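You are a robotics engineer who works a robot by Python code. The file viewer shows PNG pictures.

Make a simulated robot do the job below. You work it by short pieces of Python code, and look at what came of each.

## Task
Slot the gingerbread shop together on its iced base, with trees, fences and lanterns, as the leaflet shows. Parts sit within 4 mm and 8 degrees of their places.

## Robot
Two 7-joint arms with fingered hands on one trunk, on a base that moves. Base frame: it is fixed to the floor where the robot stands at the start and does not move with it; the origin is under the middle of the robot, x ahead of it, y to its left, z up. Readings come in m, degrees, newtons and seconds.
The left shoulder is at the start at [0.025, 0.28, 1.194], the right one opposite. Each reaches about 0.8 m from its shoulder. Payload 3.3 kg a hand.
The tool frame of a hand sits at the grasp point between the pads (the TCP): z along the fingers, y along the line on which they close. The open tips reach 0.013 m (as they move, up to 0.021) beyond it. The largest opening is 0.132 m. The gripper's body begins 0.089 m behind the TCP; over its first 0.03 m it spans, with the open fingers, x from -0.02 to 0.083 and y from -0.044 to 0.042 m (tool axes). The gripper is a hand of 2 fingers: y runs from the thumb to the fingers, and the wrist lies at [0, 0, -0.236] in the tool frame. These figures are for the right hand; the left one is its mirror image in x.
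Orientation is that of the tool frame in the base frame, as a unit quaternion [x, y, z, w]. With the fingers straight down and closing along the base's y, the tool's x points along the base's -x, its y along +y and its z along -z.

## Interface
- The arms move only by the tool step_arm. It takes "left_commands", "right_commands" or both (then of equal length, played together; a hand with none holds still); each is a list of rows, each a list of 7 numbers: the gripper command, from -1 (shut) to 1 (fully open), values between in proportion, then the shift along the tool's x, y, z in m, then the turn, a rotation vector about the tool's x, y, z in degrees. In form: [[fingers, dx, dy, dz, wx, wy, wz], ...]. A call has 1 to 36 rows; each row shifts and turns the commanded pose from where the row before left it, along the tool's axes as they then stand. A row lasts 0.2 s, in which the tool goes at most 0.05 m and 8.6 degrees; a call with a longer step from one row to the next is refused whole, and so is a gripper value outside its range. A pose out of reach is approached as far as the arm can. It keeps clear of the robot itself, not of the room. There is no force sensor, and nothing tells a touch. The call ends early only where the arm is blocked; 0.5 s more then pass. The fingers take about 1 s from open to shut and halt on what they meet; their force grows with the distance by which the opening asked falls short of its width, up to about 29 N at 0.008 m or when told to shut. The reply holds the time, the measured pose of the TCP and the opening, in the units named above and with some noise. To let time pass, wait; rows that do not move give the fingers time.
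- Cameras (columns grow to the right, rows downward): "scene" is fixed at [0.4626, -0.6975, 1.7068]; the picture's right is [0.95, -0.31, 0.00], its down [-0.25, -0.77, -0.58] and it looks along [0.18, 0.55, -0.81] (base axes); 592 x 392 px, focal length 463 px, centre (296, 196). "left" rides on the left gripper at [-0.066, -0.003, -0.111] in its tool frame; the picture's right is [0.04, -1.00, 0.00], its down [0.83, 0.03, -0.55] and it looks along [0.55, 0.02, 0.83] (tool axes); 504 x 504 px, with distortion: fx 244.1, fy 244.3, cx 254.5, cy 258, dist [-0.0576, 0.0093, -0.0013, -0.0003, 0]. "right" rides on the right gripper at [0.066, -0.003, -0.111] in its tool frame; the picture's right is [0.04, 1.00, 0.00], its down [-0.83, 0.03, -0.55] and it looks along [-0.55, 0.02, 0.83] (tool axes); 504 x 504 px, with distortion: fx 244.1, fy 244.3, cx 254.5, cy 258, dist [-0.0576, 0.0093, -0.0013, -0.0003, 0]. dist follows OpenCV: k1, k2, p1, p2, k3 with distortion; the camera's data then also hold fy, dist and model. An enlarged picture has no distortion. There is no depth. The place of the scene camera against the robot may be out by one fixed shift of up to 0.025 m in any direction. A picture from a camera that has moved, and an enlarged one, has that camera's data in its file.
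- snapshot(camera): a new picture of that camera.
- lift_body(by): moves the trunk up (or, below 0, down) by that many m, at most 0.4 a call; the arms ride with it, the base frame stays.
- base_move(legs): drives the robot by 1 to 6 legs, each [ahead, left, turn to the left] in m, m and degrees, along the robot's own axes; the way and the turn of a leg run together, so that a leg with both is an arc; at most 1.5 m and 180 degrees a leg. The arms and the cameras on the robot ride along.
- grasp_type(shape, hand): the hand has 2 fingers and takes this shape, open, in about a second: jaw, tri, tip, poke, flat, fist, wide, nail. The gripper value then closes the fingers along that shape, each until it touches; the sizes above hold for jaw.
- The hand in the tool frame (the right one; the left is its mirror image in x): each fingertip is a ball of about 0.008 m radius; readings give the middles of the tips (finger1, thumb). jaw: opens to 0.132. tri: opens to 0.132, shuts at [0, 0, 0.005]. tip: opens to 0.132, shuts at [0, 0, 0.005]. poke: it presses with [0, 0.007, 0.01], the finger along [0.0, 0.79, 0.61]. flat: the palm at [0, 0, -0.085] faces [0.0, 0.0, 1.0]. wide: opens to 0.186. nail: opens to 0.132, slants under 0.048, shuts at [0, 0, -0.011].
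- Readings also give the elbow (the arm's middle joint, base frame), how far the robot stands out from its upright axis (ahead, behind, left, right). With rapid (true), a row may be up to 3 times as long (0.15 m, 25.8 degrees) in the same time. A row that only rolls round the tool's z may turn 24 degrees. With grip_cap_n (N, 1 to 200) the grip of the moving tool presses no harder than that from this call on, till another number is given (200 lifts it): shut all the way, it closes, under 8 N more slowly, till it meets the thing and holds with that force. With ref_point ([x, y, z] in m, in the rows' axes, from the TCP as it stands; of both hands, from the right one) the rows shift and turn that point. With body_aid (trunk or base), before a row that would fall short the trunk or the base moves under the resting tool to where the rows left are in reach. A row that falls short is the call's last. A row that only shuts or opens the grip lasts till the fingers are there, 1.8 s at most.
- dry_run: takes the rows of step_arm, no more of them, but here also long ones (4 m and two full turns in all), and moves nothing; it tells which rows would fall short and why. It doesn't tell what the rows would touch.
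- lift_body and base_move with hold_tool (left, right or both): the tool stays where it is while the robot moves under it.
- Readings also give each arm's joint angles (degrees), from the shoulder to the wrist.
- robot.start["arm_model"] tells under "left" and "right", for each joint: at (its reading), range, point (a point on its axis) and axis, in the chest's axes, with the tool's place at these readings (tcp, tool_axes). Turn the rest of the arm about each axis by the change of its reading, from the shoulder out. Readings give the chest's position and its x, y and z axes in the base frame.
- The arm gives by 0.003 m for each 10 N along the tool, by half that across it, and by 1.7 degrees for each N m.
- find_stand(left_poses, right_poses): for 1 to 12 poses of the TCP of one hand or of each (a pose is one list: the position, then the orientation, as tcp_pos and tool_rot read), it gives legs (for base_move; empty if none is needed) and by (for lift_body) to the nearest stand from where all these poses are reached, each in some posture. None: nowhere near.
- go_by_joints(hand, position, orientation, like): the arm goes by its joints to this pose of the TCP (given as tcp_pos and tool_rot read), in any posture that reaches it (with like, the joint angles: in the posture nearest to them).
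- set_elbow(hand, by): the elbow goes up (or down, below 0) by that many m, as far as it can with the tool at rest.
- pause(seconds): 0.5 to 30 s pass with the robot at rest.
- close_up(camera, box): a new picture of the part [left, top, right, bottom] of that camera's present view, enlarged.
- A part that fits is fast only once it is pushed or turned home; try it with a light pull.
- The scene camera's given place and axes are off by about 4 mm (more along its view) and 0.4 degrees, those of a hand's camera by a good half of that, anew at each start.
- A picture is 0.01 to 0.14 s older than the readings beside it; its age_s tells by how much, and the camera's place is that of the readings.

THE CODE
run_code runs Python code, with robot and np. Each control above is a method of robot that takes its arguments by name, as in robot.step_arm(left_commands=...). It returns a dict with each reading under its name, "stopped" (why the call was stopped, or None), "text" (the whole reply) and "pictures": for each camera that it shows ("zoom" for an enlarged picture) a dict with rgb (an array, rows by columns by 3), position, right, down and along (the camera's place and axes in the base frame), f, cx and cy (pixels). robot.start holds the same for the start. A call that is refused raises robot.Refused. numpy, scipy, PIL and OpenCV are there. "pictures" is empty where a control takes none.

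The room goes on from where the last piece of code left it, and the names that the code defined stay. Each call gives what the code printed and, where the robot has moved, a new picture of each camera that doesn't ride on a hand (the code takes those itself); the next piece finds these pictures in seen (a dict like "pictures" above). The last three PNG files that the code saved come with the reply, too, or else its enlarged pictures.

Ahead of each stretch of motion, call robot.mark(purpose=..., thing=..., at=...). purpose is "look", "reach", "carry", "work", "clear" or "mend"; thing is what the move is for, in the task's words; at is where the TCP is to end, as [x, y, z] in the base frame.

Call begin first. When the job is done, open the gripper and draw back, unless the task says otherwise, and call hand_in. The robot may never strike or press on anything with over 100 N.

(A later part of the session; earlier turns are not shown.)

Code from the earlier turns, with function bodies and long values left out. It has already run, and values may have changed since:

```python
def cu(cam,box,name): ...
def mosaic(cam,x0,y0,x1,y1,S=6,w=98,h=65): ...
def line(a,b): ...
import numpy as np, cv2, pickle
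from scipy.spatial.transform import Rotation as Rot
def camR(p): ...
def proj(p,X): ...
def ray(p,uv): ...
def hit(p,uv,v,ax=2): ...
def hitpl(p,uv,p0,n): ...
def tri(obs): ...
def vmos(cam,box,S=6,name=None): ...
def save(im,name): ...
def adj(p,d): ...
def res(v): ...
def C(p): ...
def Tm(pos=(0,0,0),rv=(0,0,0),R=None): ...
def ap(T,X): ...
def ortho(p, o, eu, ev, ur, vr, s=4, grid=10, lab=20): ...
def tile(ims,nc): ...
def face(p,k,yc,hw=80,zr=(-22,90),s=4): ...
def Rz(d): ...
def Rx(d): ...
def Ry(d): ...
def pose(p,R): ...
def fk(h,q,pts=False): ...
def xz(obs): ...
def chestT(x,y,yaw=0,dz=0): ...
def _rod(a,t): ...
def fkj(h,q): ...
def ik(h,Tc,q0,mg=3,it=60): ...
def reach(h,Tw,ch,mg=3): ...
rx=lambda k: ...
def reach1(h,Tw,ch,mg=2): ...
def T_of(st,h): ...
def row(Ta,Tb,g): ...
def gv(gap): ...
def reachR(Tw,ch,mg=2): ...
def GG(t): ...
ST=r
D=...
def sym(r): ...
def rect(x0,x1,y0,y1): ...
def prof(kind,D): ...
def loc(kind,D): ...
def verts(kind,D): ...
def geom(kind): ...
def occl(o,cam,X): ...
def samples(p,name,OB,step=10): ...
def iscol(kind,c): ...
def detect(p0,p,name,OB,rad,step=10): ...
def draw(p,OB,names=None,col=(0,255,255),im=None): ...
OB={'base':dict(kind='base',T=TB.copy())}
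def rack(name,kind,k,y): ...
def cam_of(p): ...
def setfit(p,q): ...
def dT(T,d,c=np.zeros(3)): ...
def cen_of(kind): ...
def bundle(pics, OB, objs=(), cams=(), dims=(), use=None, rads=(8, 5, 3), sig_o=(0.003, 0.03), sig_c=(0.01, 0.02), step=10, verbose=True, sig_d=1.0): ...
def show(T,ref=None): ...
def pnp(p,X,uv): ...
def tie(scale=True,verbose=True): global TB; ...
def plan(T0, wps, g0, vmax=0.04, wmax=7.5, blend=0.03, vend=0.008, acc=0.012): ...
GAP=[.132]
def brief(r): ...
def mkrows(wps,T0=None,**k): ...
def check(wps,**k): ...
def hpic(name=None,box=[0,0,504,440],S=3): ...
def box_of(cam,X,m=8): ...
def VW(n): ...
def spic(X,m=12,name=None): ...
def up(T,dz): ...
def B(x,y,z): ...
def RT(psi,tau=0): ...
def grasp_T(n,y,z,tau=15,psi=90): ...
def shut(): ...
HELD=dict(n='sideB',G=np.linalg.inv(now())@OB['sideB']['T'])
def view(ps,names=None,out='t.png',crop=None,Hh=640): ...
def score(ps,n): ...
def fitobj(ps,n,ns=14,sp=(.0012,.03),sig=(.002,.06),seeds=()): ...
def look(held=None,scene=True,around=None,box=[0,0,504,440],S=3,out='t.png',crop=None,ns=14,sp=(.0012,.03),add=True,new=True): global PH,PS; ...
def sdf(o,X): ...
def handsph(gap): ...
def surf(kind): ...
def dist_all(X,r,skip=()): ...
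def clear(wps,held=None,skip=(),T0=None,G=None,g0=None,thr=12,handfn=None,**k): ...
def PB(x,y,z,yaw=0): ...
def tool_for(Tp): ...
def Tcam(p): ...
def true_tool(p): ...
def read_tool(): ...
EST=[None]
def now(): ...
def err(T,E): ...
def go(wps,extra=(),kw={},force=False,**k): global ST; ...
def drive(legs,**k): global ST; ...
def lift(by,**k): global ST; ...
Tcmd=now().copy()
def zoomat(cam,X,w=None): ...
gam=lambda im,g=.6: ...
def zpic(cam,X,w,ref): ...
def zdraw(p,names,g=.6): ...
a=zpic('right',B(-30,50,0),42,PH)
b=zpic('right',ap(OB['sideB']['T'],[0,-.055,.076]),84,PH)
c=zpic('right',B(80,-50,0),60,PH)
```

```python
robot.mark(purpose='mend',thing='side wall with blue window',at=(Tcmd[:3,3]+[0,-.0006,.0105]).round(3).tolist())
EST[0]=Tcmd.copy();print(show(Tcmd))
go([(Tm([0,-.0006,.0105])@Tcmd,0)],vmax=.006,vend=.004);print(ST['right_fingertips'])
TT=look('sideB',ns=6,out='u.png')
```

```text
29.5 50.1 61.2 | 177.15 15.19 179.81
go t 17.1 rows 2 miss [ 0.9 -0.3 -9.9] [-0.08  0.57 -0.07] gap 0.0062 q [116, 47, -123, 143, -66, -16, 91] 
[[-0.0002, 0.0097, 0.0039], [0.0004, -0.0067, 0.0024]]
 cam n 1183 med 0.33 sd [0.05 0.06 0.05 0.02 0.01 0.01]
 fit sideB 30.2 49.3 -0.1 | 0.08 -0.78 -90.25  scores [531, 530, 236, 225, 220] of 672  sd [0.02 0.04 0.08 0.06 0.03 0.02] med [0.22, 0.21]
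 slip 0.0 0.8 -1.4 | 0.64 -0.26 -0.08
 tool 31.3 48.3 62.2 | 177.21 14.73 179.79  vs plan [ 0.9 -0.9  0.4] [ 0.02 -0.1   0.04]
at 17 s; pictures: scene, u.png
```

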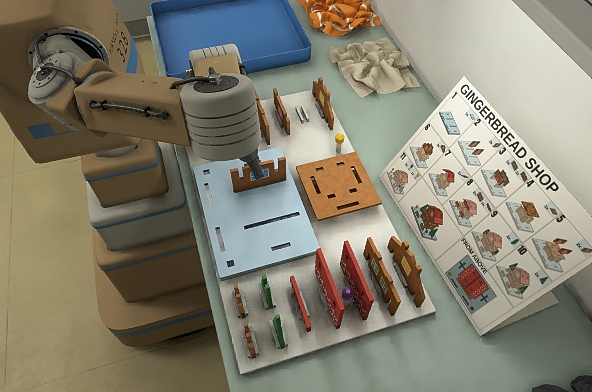

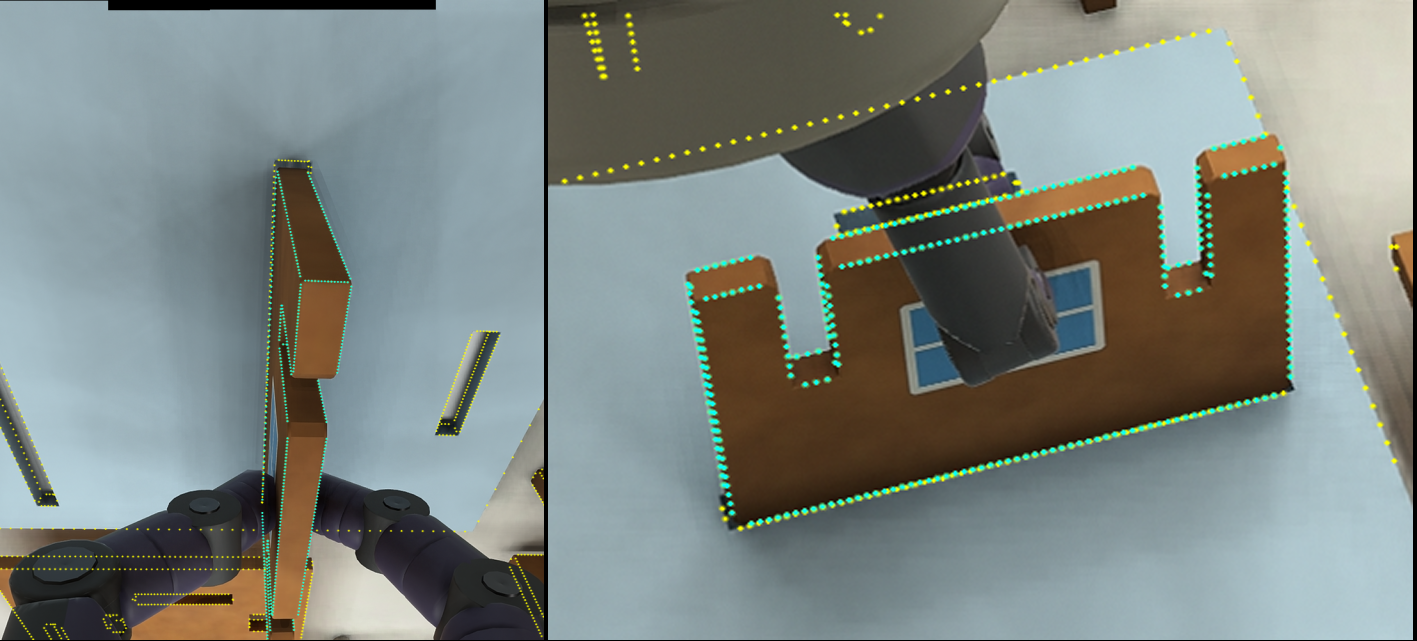

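```python
src=open('lib11.py').read().replace("if ST['stopped'] or np.linalg.norm(T[:3,3]-E[:3,3])>.004:","if ST['stopped']:");open('lib11.py','w').write(src);_e=EST[0];exec(src);EST[0]=_e
robot.mark(purpose='carry',thing='side wall with blue window',at=tool_for(PB(D['hx'],D['hy'],-7.6,-90))[:3,3].round(3).tolist())
go([(tool_for(PB(D['hx'],D['hy']-.15,-9.5,-90)),0)],vmax=.004,vend=.002)
Tcmd=now().copy()
TT=look('sideB',ns=6)
```

```text
go t 18.0 rows 3 miss [-0.1  0.4  1.3] [ 0.08 -0.21  0.2 ] gap 0.0062 q [114, 49, -124, 143, -64, -18, 88] 
 cam n 1152 med 0.34 sd [0.05 0.06 0.05 0.02 0.01 0.01]
 fit sideB 29.9 50.2 -7.2 | -0.03 0.03 -89.95  scores [478, 478, 454, 194, 182] of 623  sd [0.02 0.05 0.09 0.06 0.03 0.02] med [0.23, 0.33]
 slip 0.0 -0.2 0.0 | -0.25 -0.06 -0.09
 tool 31.1 48.4 55.1 | 176.31 14.86 179.96  vs plan [-0.1  0.4  2.3] [ 0.09 -0.22  0.14]
at 18 s; pictures: scene, t.png
```

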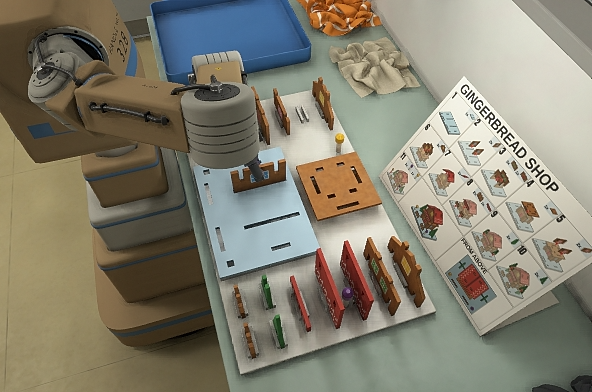

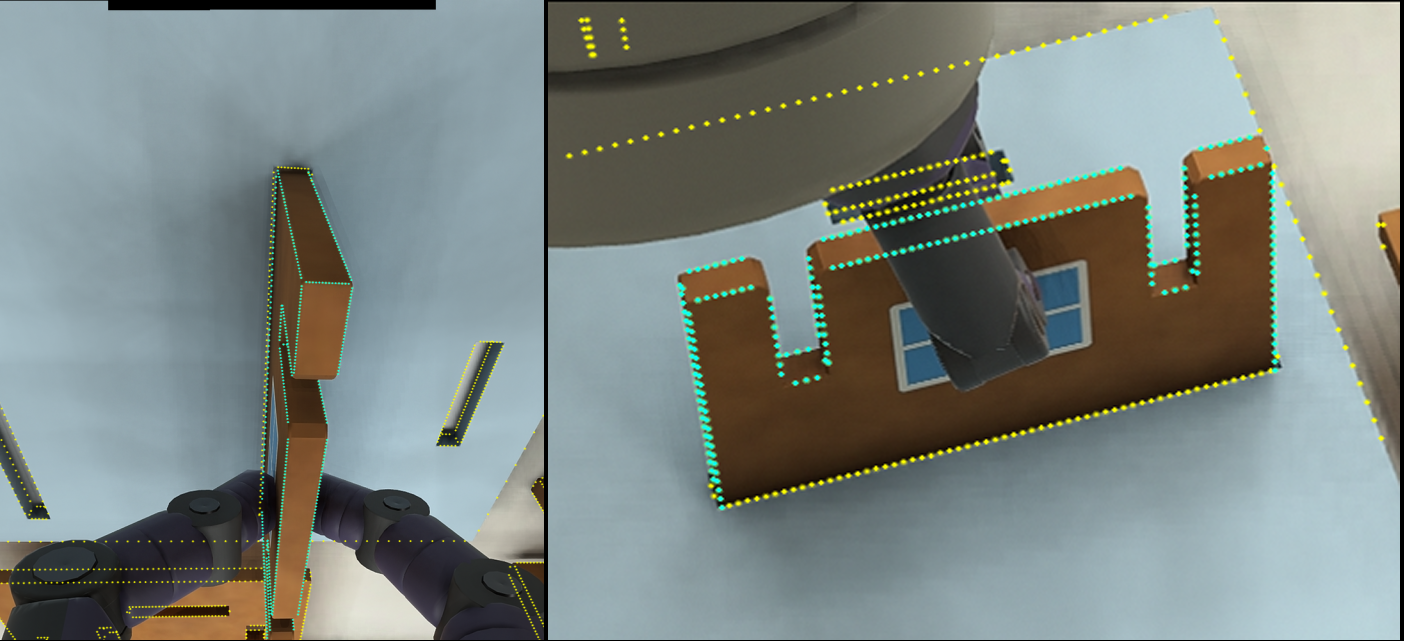

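```python
EST[0]=Tcmd.copy()
robot.mark(purpose='work',thing='side wall with blue window',at=Tcmd[:3,3].round(3).tolist())
go([(up(Tcmd,-.0025),0)],vmax=.003,vend=.003)
go([(up(Tcmd,.0052),0)],vmax=.004,vend=.003);Tc2=now().copy()
TT=look('sideB',ns=6,out='u.png',add=False)
```

```text
go t 18.3 rows 1 miss [0.1 1.1 4.6] [ 0.11 -0.43  0.21] gap 0.0063 q [114, 49, -124, 143, -64, -19, 88] 
go t 19.1 rows 2 miss [-0.5  1.2 -0.6] [ 0.18 -0.27  0.31] gap 0.0062 q [115, 49, -123, 143, -65, -18, 89] 
 cam n 1167 med 0.33 sd [0.05 0.06 0.05 0.02 0.01 0.01]
 fit sideB 29.8 50.1 -3.6 | 0.14 0.07 -89.85  scores [487, 486, 486, 419, 233] of 623  sd [0.02 0.04 0.09 0.06 0.03 0.02] med [0.22, 0.27]
 slip 0.0 0.1 0.1 | 0.17 -0.03 0.01
 tool 30.9 48.3 58.5 | 176.24 14.86 -179.97  vs plan [-0.3  0.3  0.5] [ 0.16 -0.22  0.23]
at 19 s; pictures: scene, u.png
```

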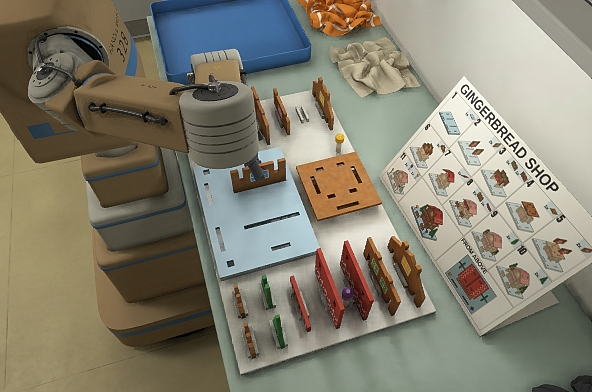

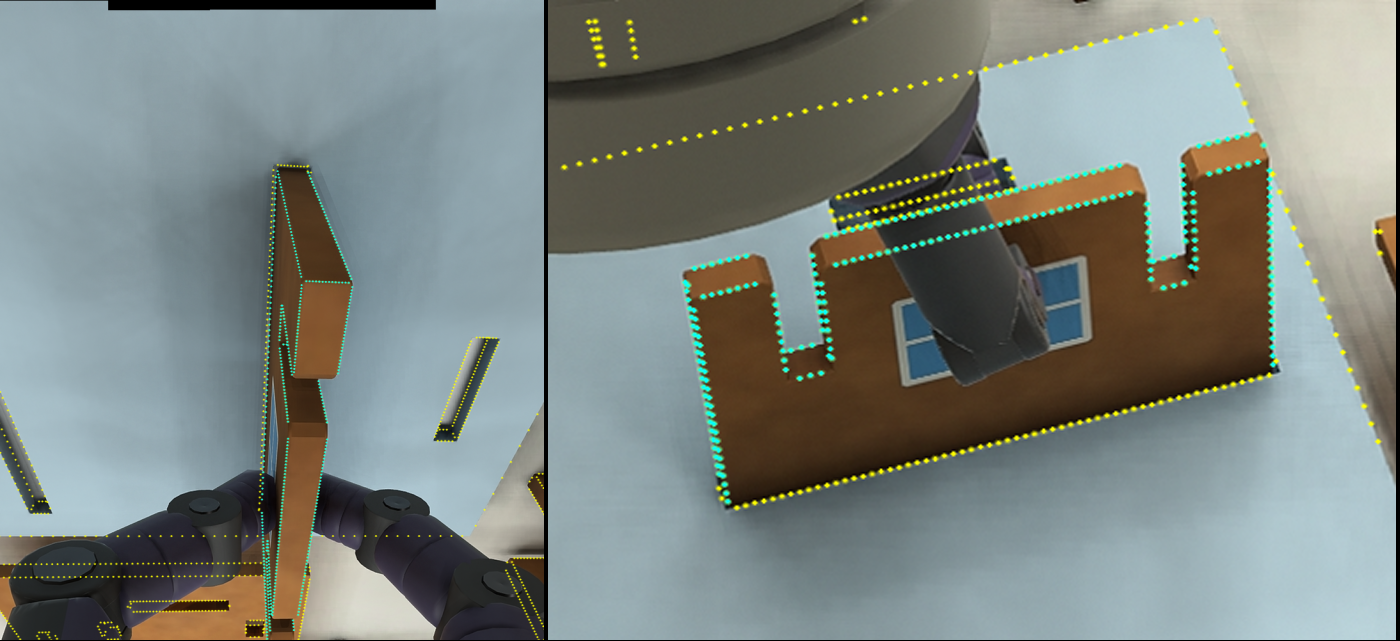

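```python
G=HELD['G'];n_=G[:3,0];y0=((G[:3,3]-[0,0,.005])@n_)/n_[1];print('plate mid-plane at tool y',y0*1000)
robot.mark(purpose='carry',thing='side wall with blue window',at=tool_for(PB(D['hx'],D['hy'],-7.6,-90))[:3,3].round(3).tolist())
def opening(to=.028):return [[gv(g),0,0,0,0,0,0] for g in(.004,.008,.014,to)]
go([(tool_for(PB(D['hx'],D['hy'],-8.0,-90)),0)],extra=opening(),vmax=.003,vend=.003)
OB['sideB']['T']=PB(D['hx'],D['hy'],-7.2,-90);OB['sideB'].pop('piv',None)
def grasp_T(n,y,z,tau=15,psi=90,oy=.001):
    return Tm(ap(OB[n]['T'],np.array([0,y,z])/1000),R=RT(psi,tau))@Tm([0,-oy,0])
Tg=grasp_T('sideA',0,D['sH']-13);T=now()
W=[(up(T,.045),.03),(Tm(B(5,150,115),R=RT(50,15)),.03),(up(Tg,.035),.03)]
clear(W);check(W)
```

```text
plate mid-plane at tool y 1.4727947547682323
go t 21.1 rows 6 miss [-0.3  0.7 -0.7] [ 0.11 -0.21  0.13] gap 0.0275 q [114, 49, -123, 143, -65, -18, 88] 
 clear(16 rows): hand-sideB 8.9@1
16 rows: right hand would fall short: row 4 (row 4: joint 3, 4 at its end (1 is at the shoulder); short by 0.016 m and 7.0 degrees; another posture of the arm reaches the last pose; with body_aid the robot looks for a place from which the rows are in reach)
at 21 s; pictures: scene
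```

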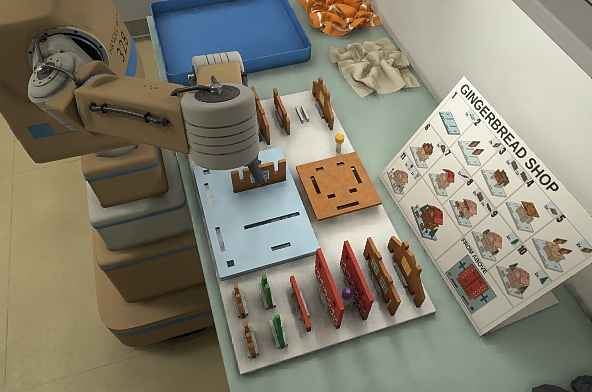

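```python
def grasp_T(n,y,z,tau=15,psi=90,oy=.0013):
    return Tm(ap(OB[n]['T'],np.array([0,y,z])/1000),R=RT(psi,tau))@Tm([0,-oy,0])
Tg=grasp_T('sideA',0,D['sH']-13)
W=[(Tm(B(45,49,100),R=RT(0,4)),.03),(Tm(B(25,150,115),R=RT(50,8)),.03),(up(Tg,.035),.03)]
clear(W)
robot.mark(purpose='reach',thing='second side wall with blue window',at=Tg[:3,3].round(3).tolist())
go(W)
TT=look(None,around=['sideB']);fitobj([PS],'sideB',3,sig=(.0005,.03));fitobj([PH],'sideA',1)
```

```text
clear(16 rows): hand-sideB 8.9@1
go t 25.2 rows 16 miss [ 0.5 -0.7 -0.2] [-0.28  0.09 -0.08] gap 0.0296 q [112, 17, -109, 133, -54, 0, 25] 
 cam n 890 med 0.46 sd [0.07 0.11 0.06 0.04 0.02 0.02]
 tool -24.4 250.1 81.4 | 179.79 14.80 -90.08  vs plan [0.2 0.5 0.2] [-0.2   0.2  -0.03]
 fit sideB 29.9 49.4 -7.3 | -0.01 -0.42 -89.92  scores [168, 168, 165] of 197  sd [0.31 0.09 0.38 0.19 0.34 0.18] med [0.12]
 fit sideA -26.0 247.7 -7.8 | 0.50 0.55 0.32  scores [223] of 366  sd [0.03 0.28 0.62 0.37 0.04 0.03] med [0.5]
at 25 s; pictures: scene, t.png
```

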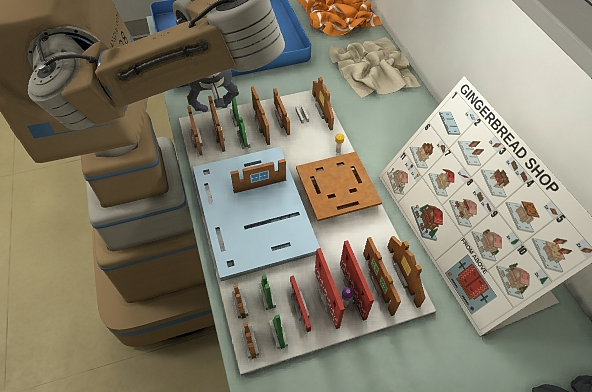

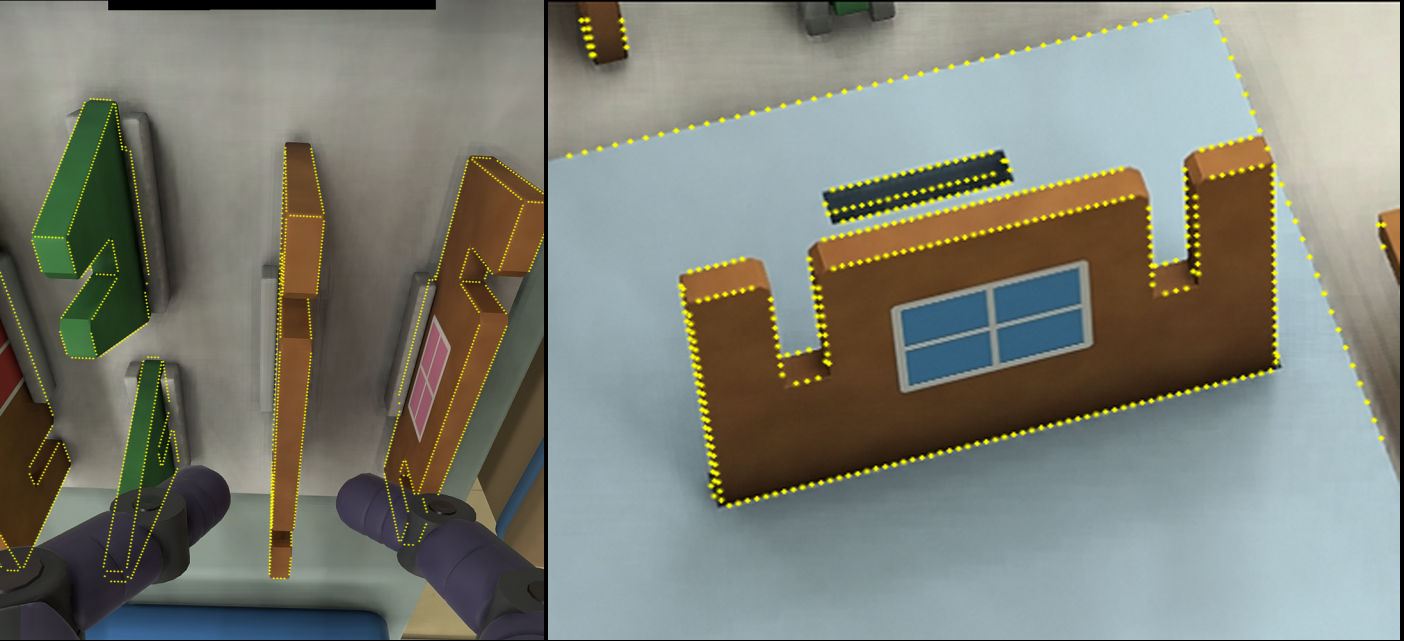

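```python
OB['sideA']['T']=PB(-26.0,249.6,-17.3);OB['sideB']['T']=PB(29.9,49.8,-7.2,-90)
def grab(n,Tg,gap=.026,W0=[],**k):
    W=list(W0)+[(Tg,gap,.025)];clear(W,skip=(n,))
    go(W,extra=shut(),**k);print('  tips',ST['right_fingertips'])
    HELD.update(n=n,G=np.linalg.inv(now())@OB[n]['T'])
Tg=grasp_T('sideA',0,D['sH']-13);grab('sideA',Tg)
Tt=PB(D['hx'],-D['hy'],7,-90);Th=tool_for(Tt);T=now()
W=[(up(T,.02),0,.015),(up(T,.11),0),(Tm(B(50,130,160),R=RT(60,10)),0),(Tm(B(55,20,160),R=RT(15,8)),0),(up(Th,.05),0),(Th,0)]
clear(W,'sideA');check(W)
```

```text
clear(3 rows): all
go t 27.5 rows 4 miss [-0.2 -0.  -1.7] [-0.04 -0.19 -0.04] gap 0.0038 q [106, 16, -113, 131, -53, -8, 22] 
  tips [[-0.0003, 0.0095, 0.0052], [0.0001, -0.0089, 0.0038]]
 clear(19 rows): part-tray 4.0@1, part-base 7.1@19
19 rows: every row is in reach
at 27 s; pictures: scene
```

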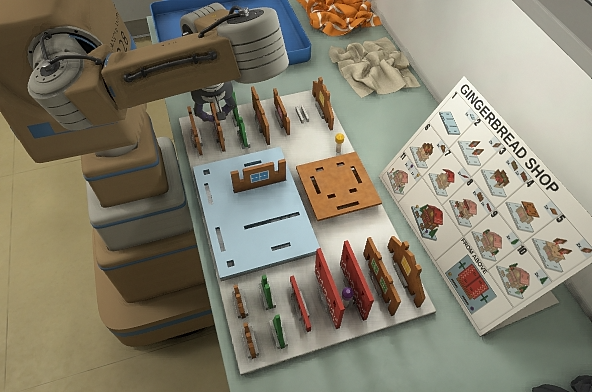

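```python
robot.mark(purpose='carry',thing='second side wall with blue window',at=tool_for(PB(D['hx'],-D['hy'],-7.6,-90))[:3,3].round(3).tolist())
go(W);print(ST['right_fingertips'])
TT=look('sideA')
```

```text
go t 31.9 rows 19 miss [-1.1 -2.2 -1.1] [ 0.21 -0.16 -0.05] gap 0.004 q [124, 71, -129, 139, -71, -13, 64] 
[[-0.0003, 0.0095, 0.0052], [0.0002, -0.0085, 0.0029]]
 cam n 1221 med 0.36 sd [0.04 0.06 0.04 0.01 0.01 0.01]
 fit sideA 28.6 -54.4 8.1 | 0.41 -2.18 -90.64  scores [544, 544, 544, 536, 501] of 685  sd [0.02 0.04 0.07 0.06 0.03 0.02] med [0.18, 0.18]
 slip 2.9 -0.3 2.3 | 0.27 -2.36 -0.66
 tool 28.8 -53.0 69.4 | 179.81 15.14 179.97  vs plan [-1.2 -1.8 -1.2] [ 0.18 -0.14  0.02]
at 32 s; pictures: scene, t.png
```

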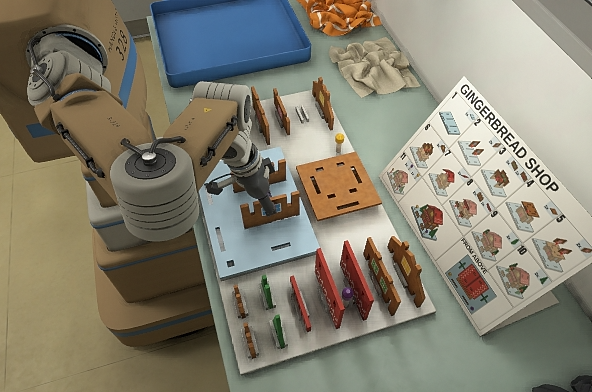

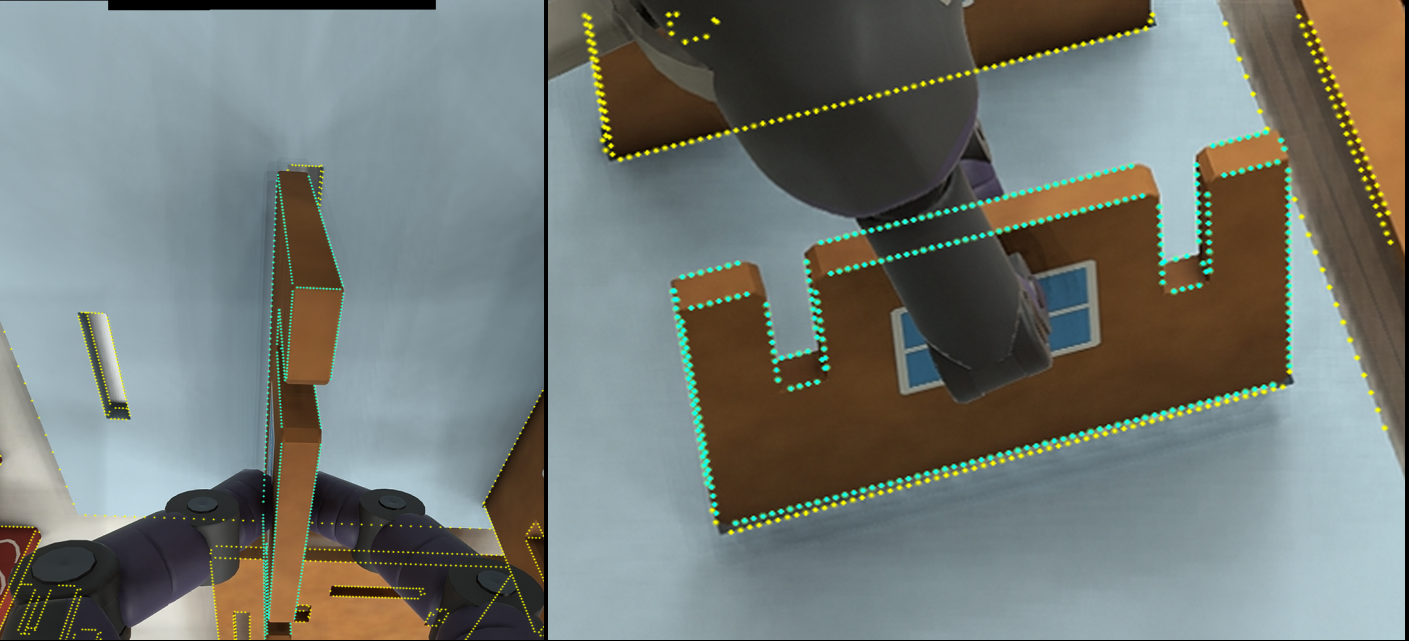

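```python
go([(tool_for(PB(D['hx'],-D['hy'],2.0,-90)),0)],vmax=.004,vend=.003)
TT=look('sideA',ns=4,out='u.png')
```

```text
go t 33.3 rows 2 miss [ 0.3  2.7 -0.3] [-0.16 -0.03 -0.05] gap 0.0041 q [123, 73, -129, 137, -68, -12, 61] 
 cam n 1277 med 0.35 sd [0.04 0.05 0.04 0.01 0.01 0.01]
 fit sideA 30.5 -48.5 1.3 | 0.01 -0.11 -90.11  scores [512, 511, 511, 284] of 674  sd [0.02 0.04 0.09 0.06 0.03 0.02] med [0.27, 0.24]
 slip -0.0 0.1 -0.6 | -0.06 0.09 0.01
 tool 30.9 -49.3 63.2 | 177.75 14.81 179.96  vs plan [ 0.3  1.6 -0.1] [-0.19 -0.07 -0.11]
at 33 s; pictures: scene, u.png
```

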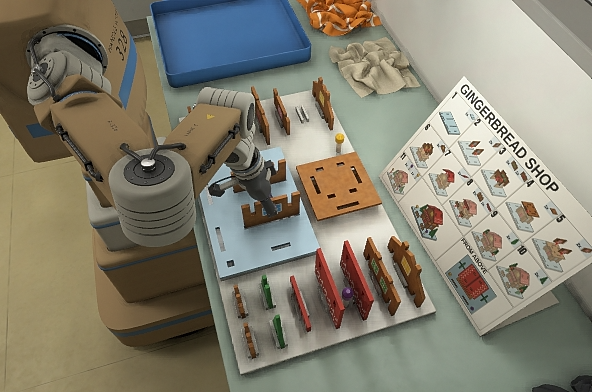

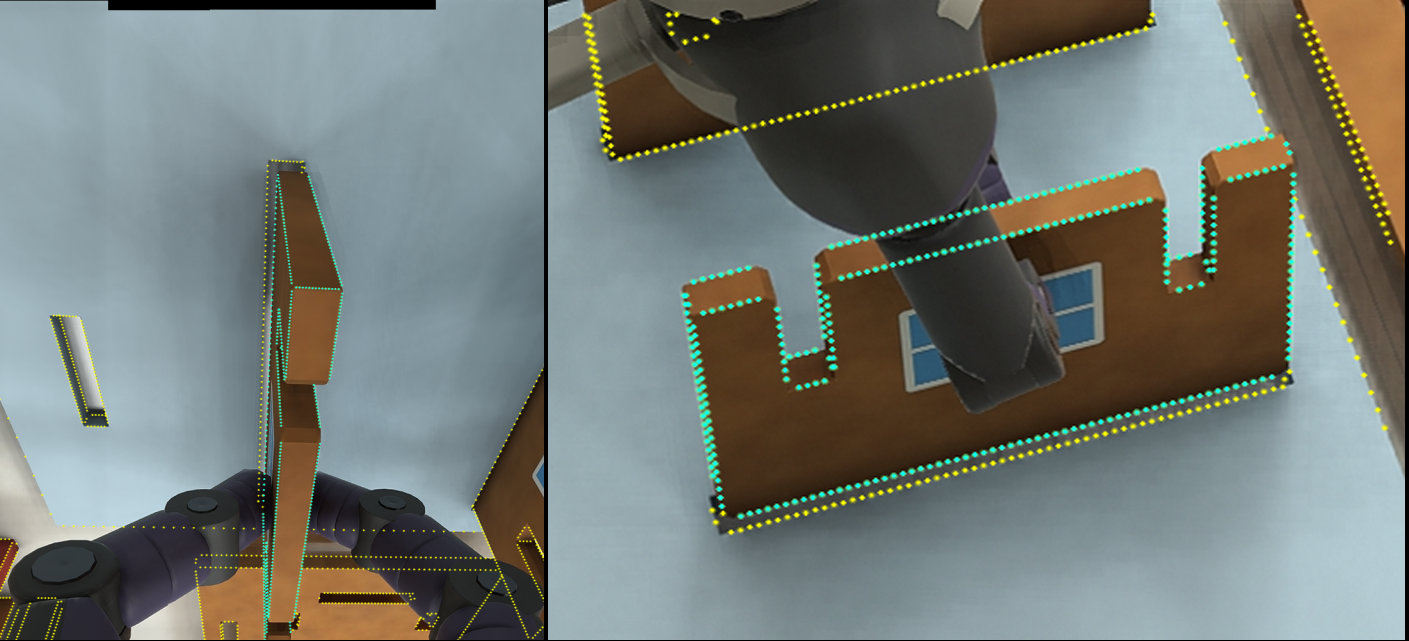

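```python
go([(tool_for(PB(D['hx'],-D['hy'],1.3,-90)),0),(tool_for(PB(D['hx'],-D['hy'],-.8,-90)),0)],vmax=.0015,vend=.001,blend=0)
TT=look('sideA',ns=4,out='u.png')
```

```text
go t 34.1 rows 3 miss [-0.5  0.7 -0.1] [-0.06  0.04 -0.2 ] gap 0.0041 q [122, 73, -129, 137, -68, -13, 60] 
 cam n 1275 med 0.35 sd [0.04 0.05 0.04 0.01 0.01 0.01]
 fit sideA 30.2 -50.2 0.7 | 0.09 -0.04 -90.16  scores [527, 527, 527, 527] of 675  sd [0.02 0.04 0.08 0.06 0.03 0.02] med [0.18, 0.21]
 slip 0.0 -0.1 0.6 | 0.08 0.02 0.02
 tool 30.7 -51.0 62.0 | 177.71 14.81 179.87  vs plan [ 0.3 -0.2  0.9] [-0.06 -0.01 -0.18]
at 34 s; pictures: scene, u.png
```

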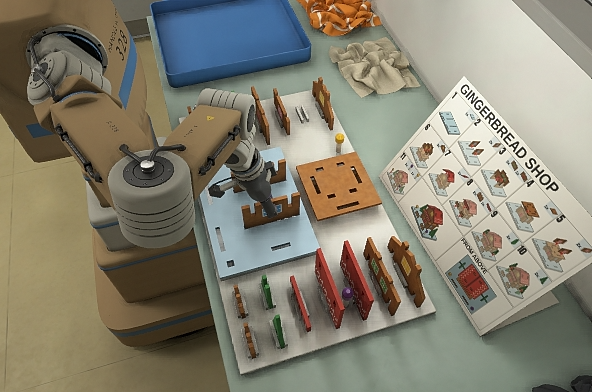

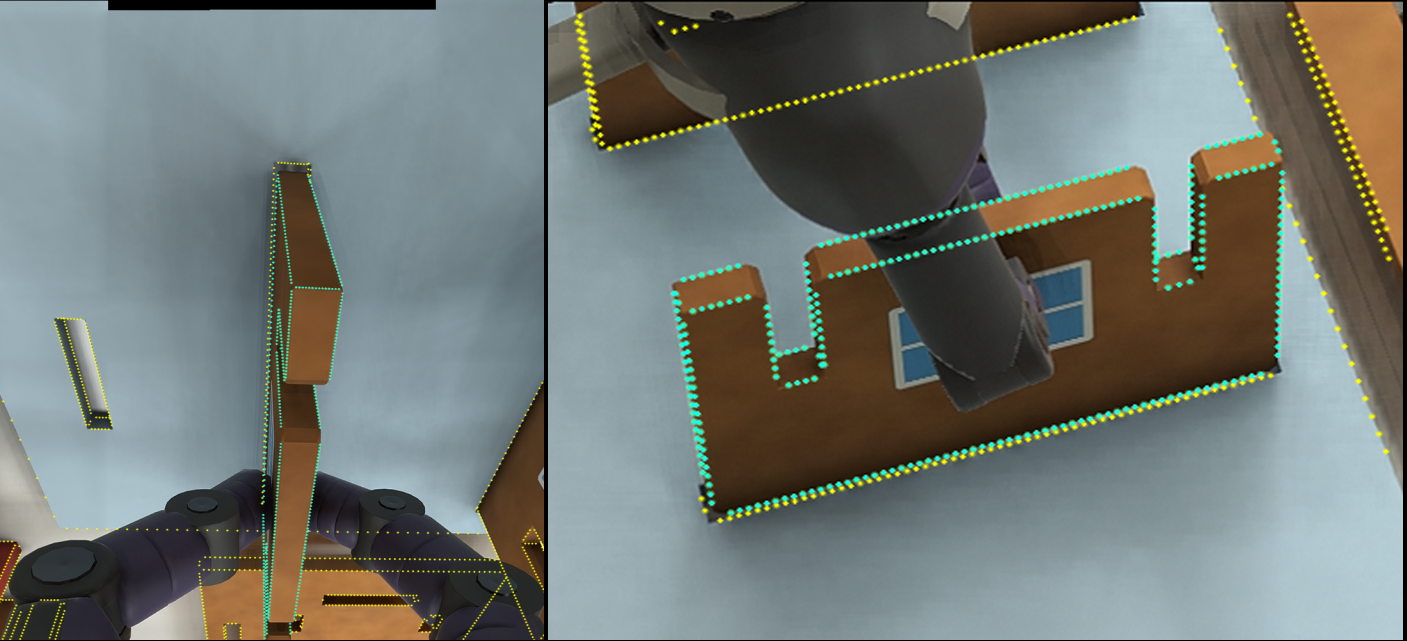

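```python
ST=robot.pause(seconds=.5)
TT=look('sideA',ns=3,out='u.png')
```

```text
cam n 1279 med 0.36 sd [0.04 0.05 0.04 0.01 0.01 0.01]
 fit sideA 30.3 -50.0 0.4 | 0.08 -0.07 -90.11  scores [527, 356, 234] of 675  sd [0.02 0.04 0.08 0.06 0.03 0.02] med [0.19, 0.21]
 slip -0.0 -0.0 0.0 | -0.01 0.00 0.00
 tool 30.8 -50.8 61.7 | 177.73 14.80 179.93  vs plan [ 0.   0.2 -0.3] [-0.03  0.01  0.05]
at 35 s; pictures: scene, u.png
```

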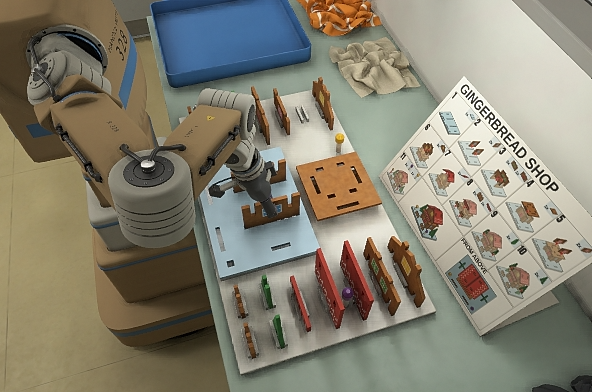

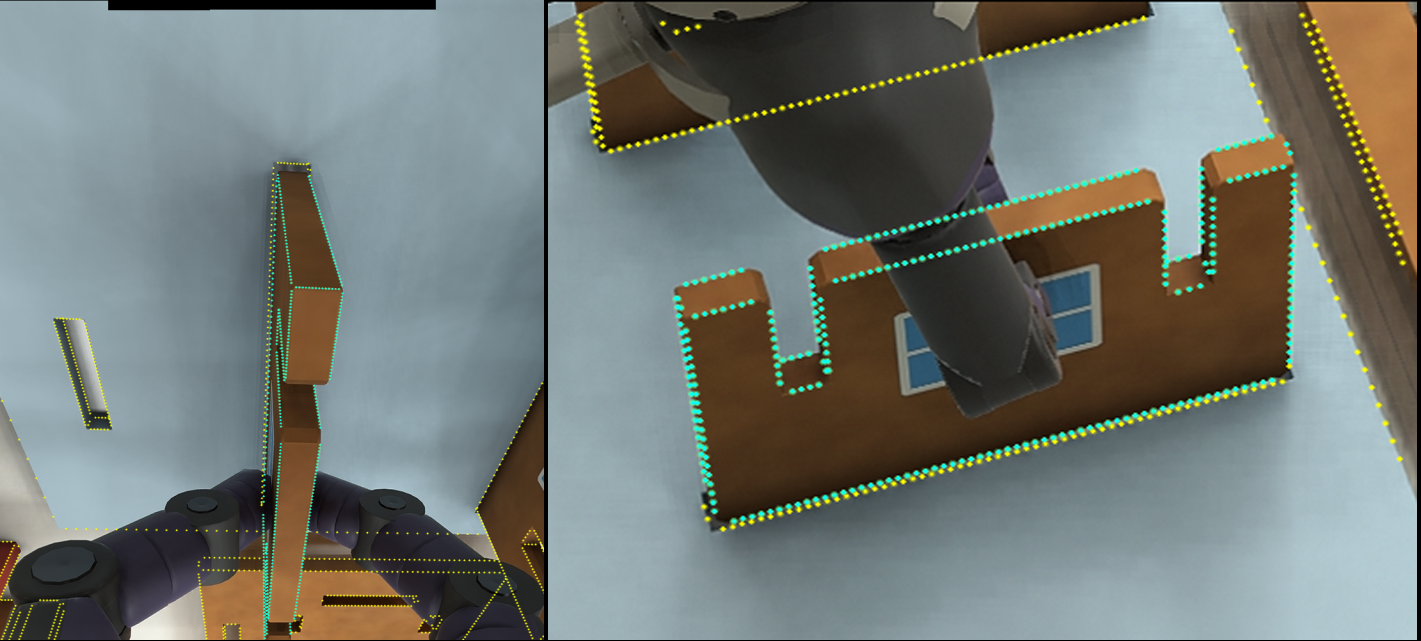

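```python
go([(up(now(),-.0085),0)],vmax=.003,vend=.0015);Tcmd=now().copy()
TT=look('sideA',ns=6,out='u.png')
```

```text
go t 35.5 rows 3 miss [-0.8  0.3  0. ] [0.01 0.06 0.07] gap 0.0042 q [119, 74, -126, 137, -68, -14, 59] 
 cam n 1272 med 0.35 sd [0.03 0.05 0.04 0.01 0.01 0.01]
 fit sideA 30.1 -50.1 -7.2 | 0.03 -0.09 -90.07  scores [456, 456, 455, 397, 250] of 622  sd [0.02 0.05 0.09 0.06 0.04 0.02] med [0.25, 0.24]
 slip 0.0 0.0 -0.1 | -0.01 -0.02 -0.01
 tool 30.7 -50.8 54.2 | 177.74 14.77 179.98  vs plan [-0.1 -0.1  1. ] [-0.01  0.03  0.05]
at 36 s; pictures: scene, u.png
```

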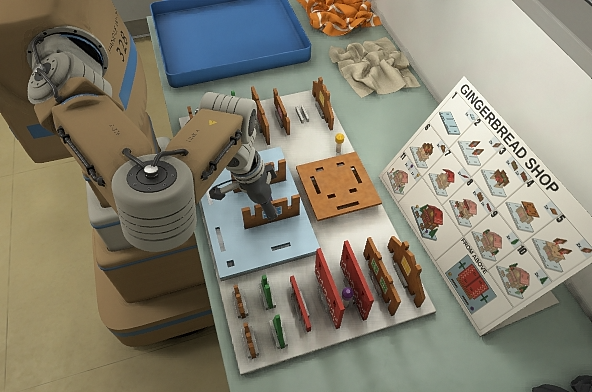

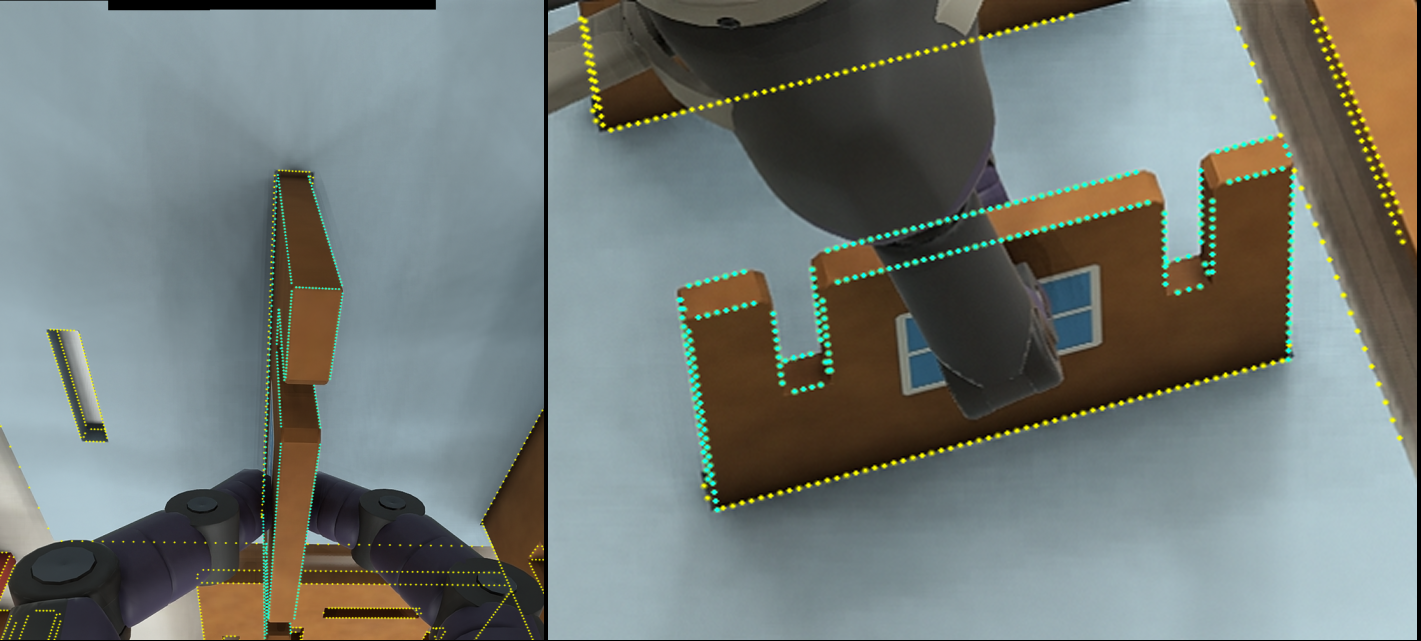

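```python
Gn=np.linalg.inv(Tg)@PB(-26.0,249.6,-17.3);SL=HELD['G']@np.linalg.inv(Gn);print((SL[:3,3]*1000).round(1),np.degrees(Rot.from_matrix(SL[:3,:3]).as_rotvec()).round(2))
SL[:3,3]=[0,SL[1,3],-.0013]
def settle(n=2,g=-1):return [[g,0,0,0,0,0,0]]*n
def release(n,to=.028):
    global ST
    ST=robot.step_arm(right_commands=opening(to));GAP[0]=to;OB[n].pop('piv',None)
def grab(n,Tg,gap=.026,W0=[],slip=True,**k):
    W=list(W0)+[(Tg,gap,.025)];clear(W,skip=(n,))
    go(W,extra=settle(1,gv(gap))+shut(),**k);print('  tips',ST['right_fingertips'])
    HELD.update(n=n,G=(SL if slip else np.eye(4))@np.linalg.inv(now())@OB[n]['T'])
EST[0]=Tcmd.copy()
robot.mark(purpose='clear',thing='second side wall with blue window',at=up(Tcmd,.045)[:3,3].round(3).tolist())
release('sideA')
Tg=grasp_T('door',0,D['wH']-13);T=now()
W0=[(Tm(B(42,-51,105),R=RT(0,6)),.03),(Tm(B(70,100,125),R=RT(55,10)),.03),(up(Tg,.065),.03)]
clear(W0+[(Tg,.026)],skip=('door',));check(W0+[(Tg,.026)])
```

```text
[ 0.  -0.4 -2.3] [ 2.36 -0.26  0.02]
 clear(18 rows): hand-sideA 9.7@1
18 rows: every row is in reach
at 37 s; pictures: scene
```

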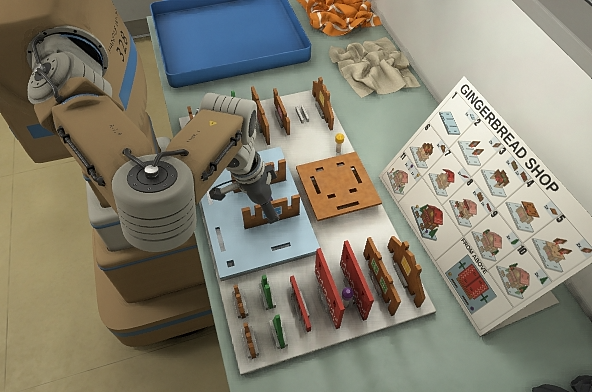

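```python
def arrive(n,Tg,W0=[],gap=.026,vm=.025,**k):
    W=list(W0)+[(Tg,gap,vm)];clear(W,skip=(n,));go(W,extra=settle(1,gv(gap)),**k)
def pinch(n,Tg,slip=True,kw={}):
    # close, centring sideways on the way if need be
    d=(np.linalg.inv(now())@Tg)[:3,3];print('  off in tool',(d*1000).round(1))
    global ST
    rows=shut()
    if abs(d[1])>.0006:rows=[[gv(GAP[0]*.7),0,float(d[1]),0,0,0,0]]+rows;EST[0]=now()@Tm([0,d[1],0])
    ST=robot.step_arm(right_commands=rows,**kw);GAP[0]=0;print('  gap',ST['right_finger_gap'],'tips',ST['right_fingertips'])
    HELD.update(n=n,G=(SL if slip else np.eye(4))@np.linalg.inv(now())@OB[n]['T'])
STAND=(.001,.001,1e-5,1e-5,1e-5,.02)
def standfit(ps,ns,sig=STAND,rads=(5,3,2.5)):
    for n in ns:OB[n].pop('piv',None)
    o=bundle(ps,OB,objs=ns,use=ns,rads=rads,sig_o=sig,step=6,verbose=False)
    for n in ns:print(' ',n,show(OB[n]['T']),[(v[0],round(v[1],2)) for (k,m),v in o['stat'].items() if m==n])
robot.mark(purpose='reach',thing='front wall with door',at=Tg[:3,3].round(3).tolist())
arrive('door',Tg,W0)
OB['sideA']['T']=PB(30.1,-50.1,-7.2,-90)
TT=look(None,around=['sideA','sideB']);standfit([PS],['sideA','sideB'])
```

```text
clear(18 rows): hand-sideA 9.7@1
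go t 42.1 rows 19 miss [-2.2  0.   0.8] [ 0.25 -0.05  0.13] gap 0.0265 q [104, 16, -115, 104, -51, 7, -1] 
 cam n 821 med 0.49 sd [0.03 0.06 0.05 0.03 0.01 0.01]
 tool 86.4 250.4 39.9 | 179.93 15.21 -89.92  vs plan [-0.9  0.9  0.9] [0.21 0.06 0.09]
  sideA 30.0 -50.2 -7.2 | -0.00 -0.00 -90.09 [(194, 0.08)]
  sideB 30.0 49.8 -7.2 | 0.00 -0.00 -89.94 [(197, 0.11)]
at 42 s; pictures: scene, t.png
```

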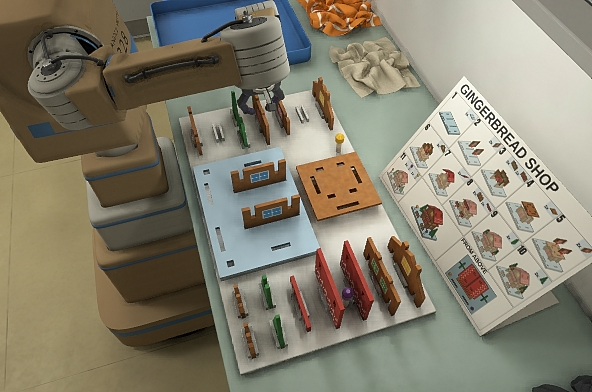

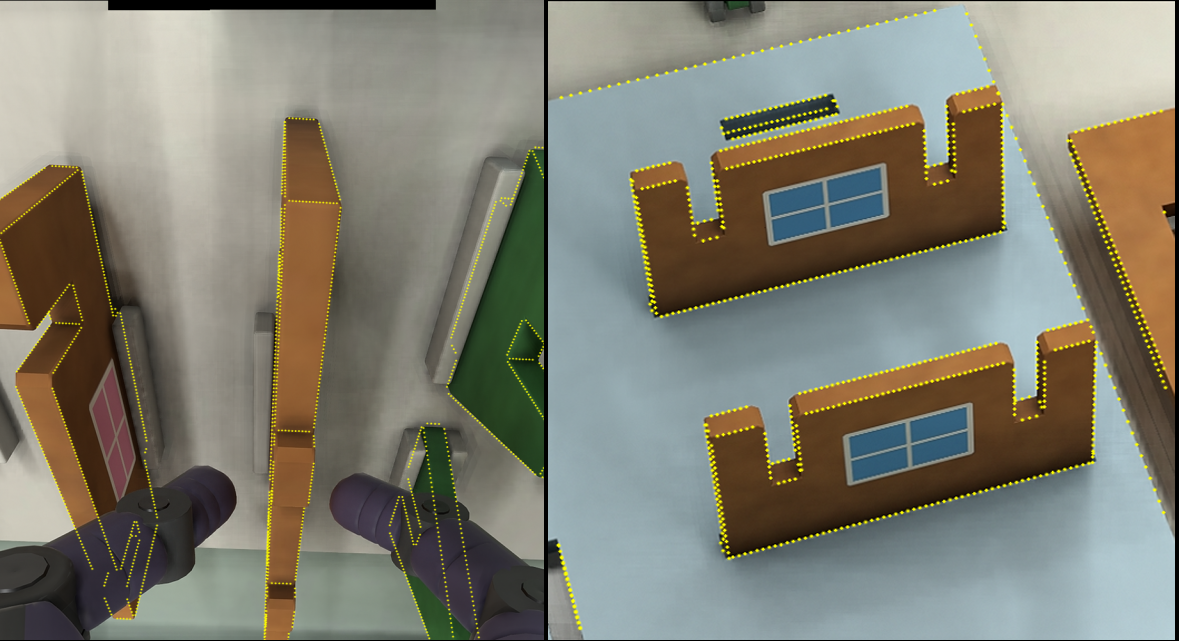

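```python
pinch('door',Tg)
Tt=PB(30-D['sx'],-.2,76,0);Th=tool_for(Tt);T=now()
W=[(up(T,.02),0,.015),(up(T,.115),0),(up(Th,.03)@Tm([0,-.02,0]),0),(Th,0)]
clear(W,'door')
robot.mark(purpose='carry',thing='front wall with door',at=up(Th,-.076)[:3,3].round(3).tolist())
go(W,extra=settle(),vend=.005)
TT=look('door')
```

```text
off in tool [ 1.1 -0.9  0.7]
  gap 0.008 tips [[0.0003, 0.0083, 0.0034], [-0.0005, -0.0089, 0.0028]]
 clear(13 rows): part-tray 4.7@1, part-sideA 7.5@13, part-sideB 7.5@13
go t 47.9 rows 16 miss [-1.2 -2.  -1.9] [-0.28  0.1  -0.05] gap 0.008 q [132, 70, -121, 132, -75, 24, -26] 
 cam n 1062 med 0.20 sd [0.12 0.06 0.05 0.02 0.02 0.02]
 fit door -11.3 -0.4 75.4 | -0.25 2.11 0.27  scores [492, 492, 487, 462, 403] of 729  sd [0.02 0.04 0.1  0.05 0.03 0.02] med [0.33, 0.41]
 slip -0.8 0.4 -0.6 | -0.15 1.99 0.42
 tool -9.5 0.5 131.9 | 177.49 14.82 -90.07  vs plan [-0.4 -0.5  0. ] [-0.1   0.13 -0.15]
at 48 s; pictures: scene, t.png
```

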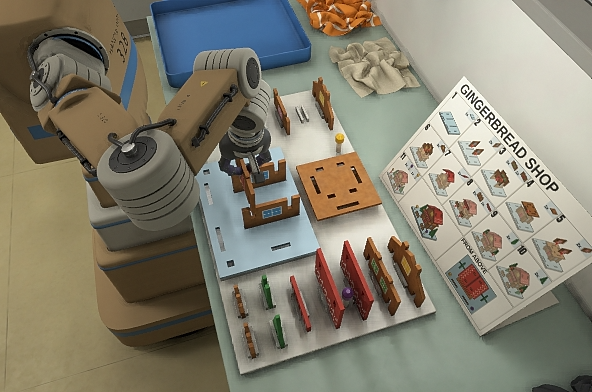

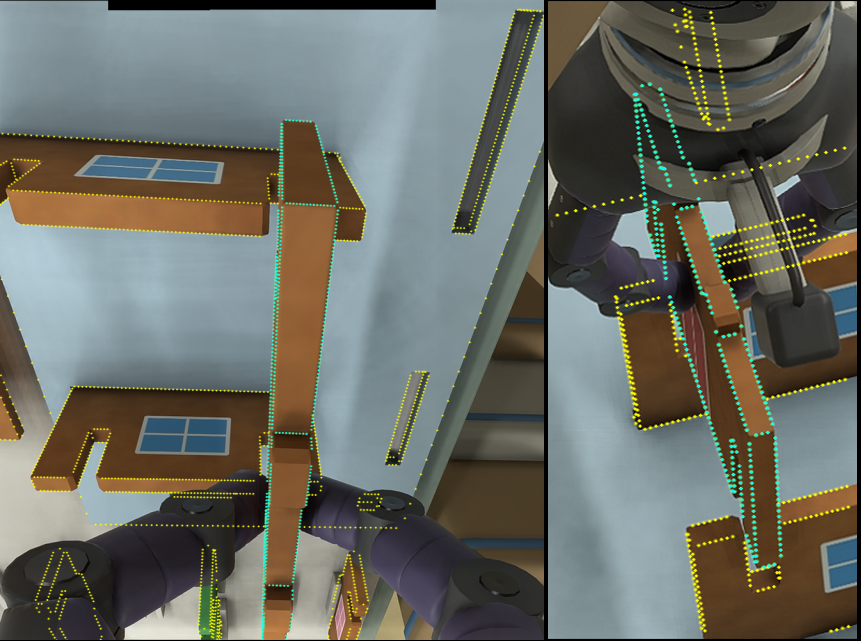

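```python
SL=Tm([0,-.0002,-.0008],rv=np.radians([1,0,0]))
xd=30-D['sx']
go([(tool_for(PB(xd,-.2,72.5,0)),0,.003),(tool_for(PB(xd,-.2,39,0)),0,.012)],extra=settle(),vend=.003,blend=.002,acc=.004)
TT=look('door',ns=6,out='u.png')
```

```text
go t 50.2 rows 11 miss [-0.4 -0.4  0.2] [0.13 0.08 0.34] gap 0.008 q [126, 72, -122, 134, -70, 16, -29] 
 cam n 1136 med 0.26 sd [0.09 0.04 0.04 0.02 0.02 0.01]
 fit door -9.1 0.4 38.9 | 0.19 0.13 0.30  scores [454, 452, 378, 373, 373] of 696  sd [0.02 0.04 0.1  0.05 0.03 0.02] med [0.38, 0.33]
 slip 0.0 -0.1 -0.0 | -0.13 -0.01 -0.01
 tool -9.3 0.8 95.5 | 179.54 15.39 -89.51  vs plan [ 1.   0.4 -0.1] [0.32 0.13 0.3 ]
at 50 s; pictures: scene, u.png
```

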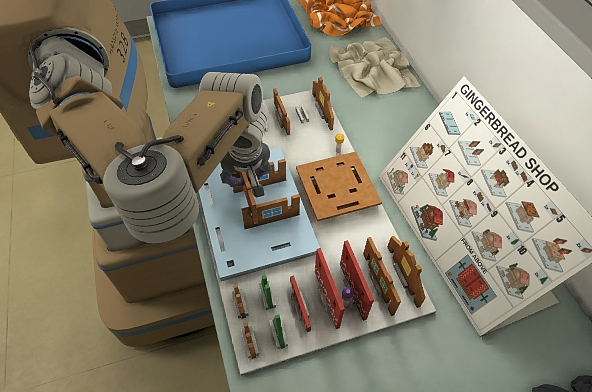

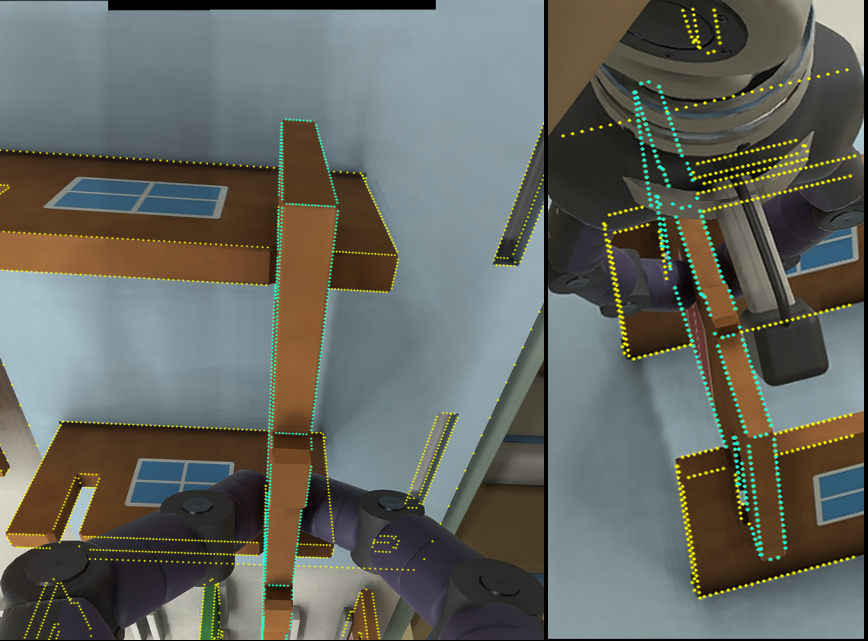

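```python
go([(tool_for(PB(xd+.1,-.1,37,0)),0,.002),(tool_for(PB(xd+.1,-.1,30,0)),0,.004),(tool_for(PB(xd+.1,-.1,-.3,0)),0,.01)],extra=settle(1),vend=.002,blend=.001,acc=.004);Tcmd=now().copy()
TT=look('door',ns=6,out='u.png')
```

```text
go t 52.2 rows 9 miss [-0.8  0.6  1.2] [-0.06 -0.29 -0.19] gap 0.008 q [118, 72, -125, 132, -65, 8, -32] 
 cam n 1210 med 0.33 sd [0.05 0.03 0.03 0.01 0.01 0.01]
 fit door -10.4 -0.1 1.0 | 0.02 -0.03 -0.12  scores [410, 410, 395, 361, 285] of 619  sd [0.02 0.04 0.1  0.05 0.03 0.02] med [0.33, 0.29]
 slip -0.2 -0.1 0.3 | -0.03 0.25 0.07
 tool -10.7 0.6 57.3 | 179.97 15.25 -89.88  vs plan [-0.6  0.1  1. ] [ 0.05 -0.29 -0.18]
at 52 s; pictures: scene, u.png
```

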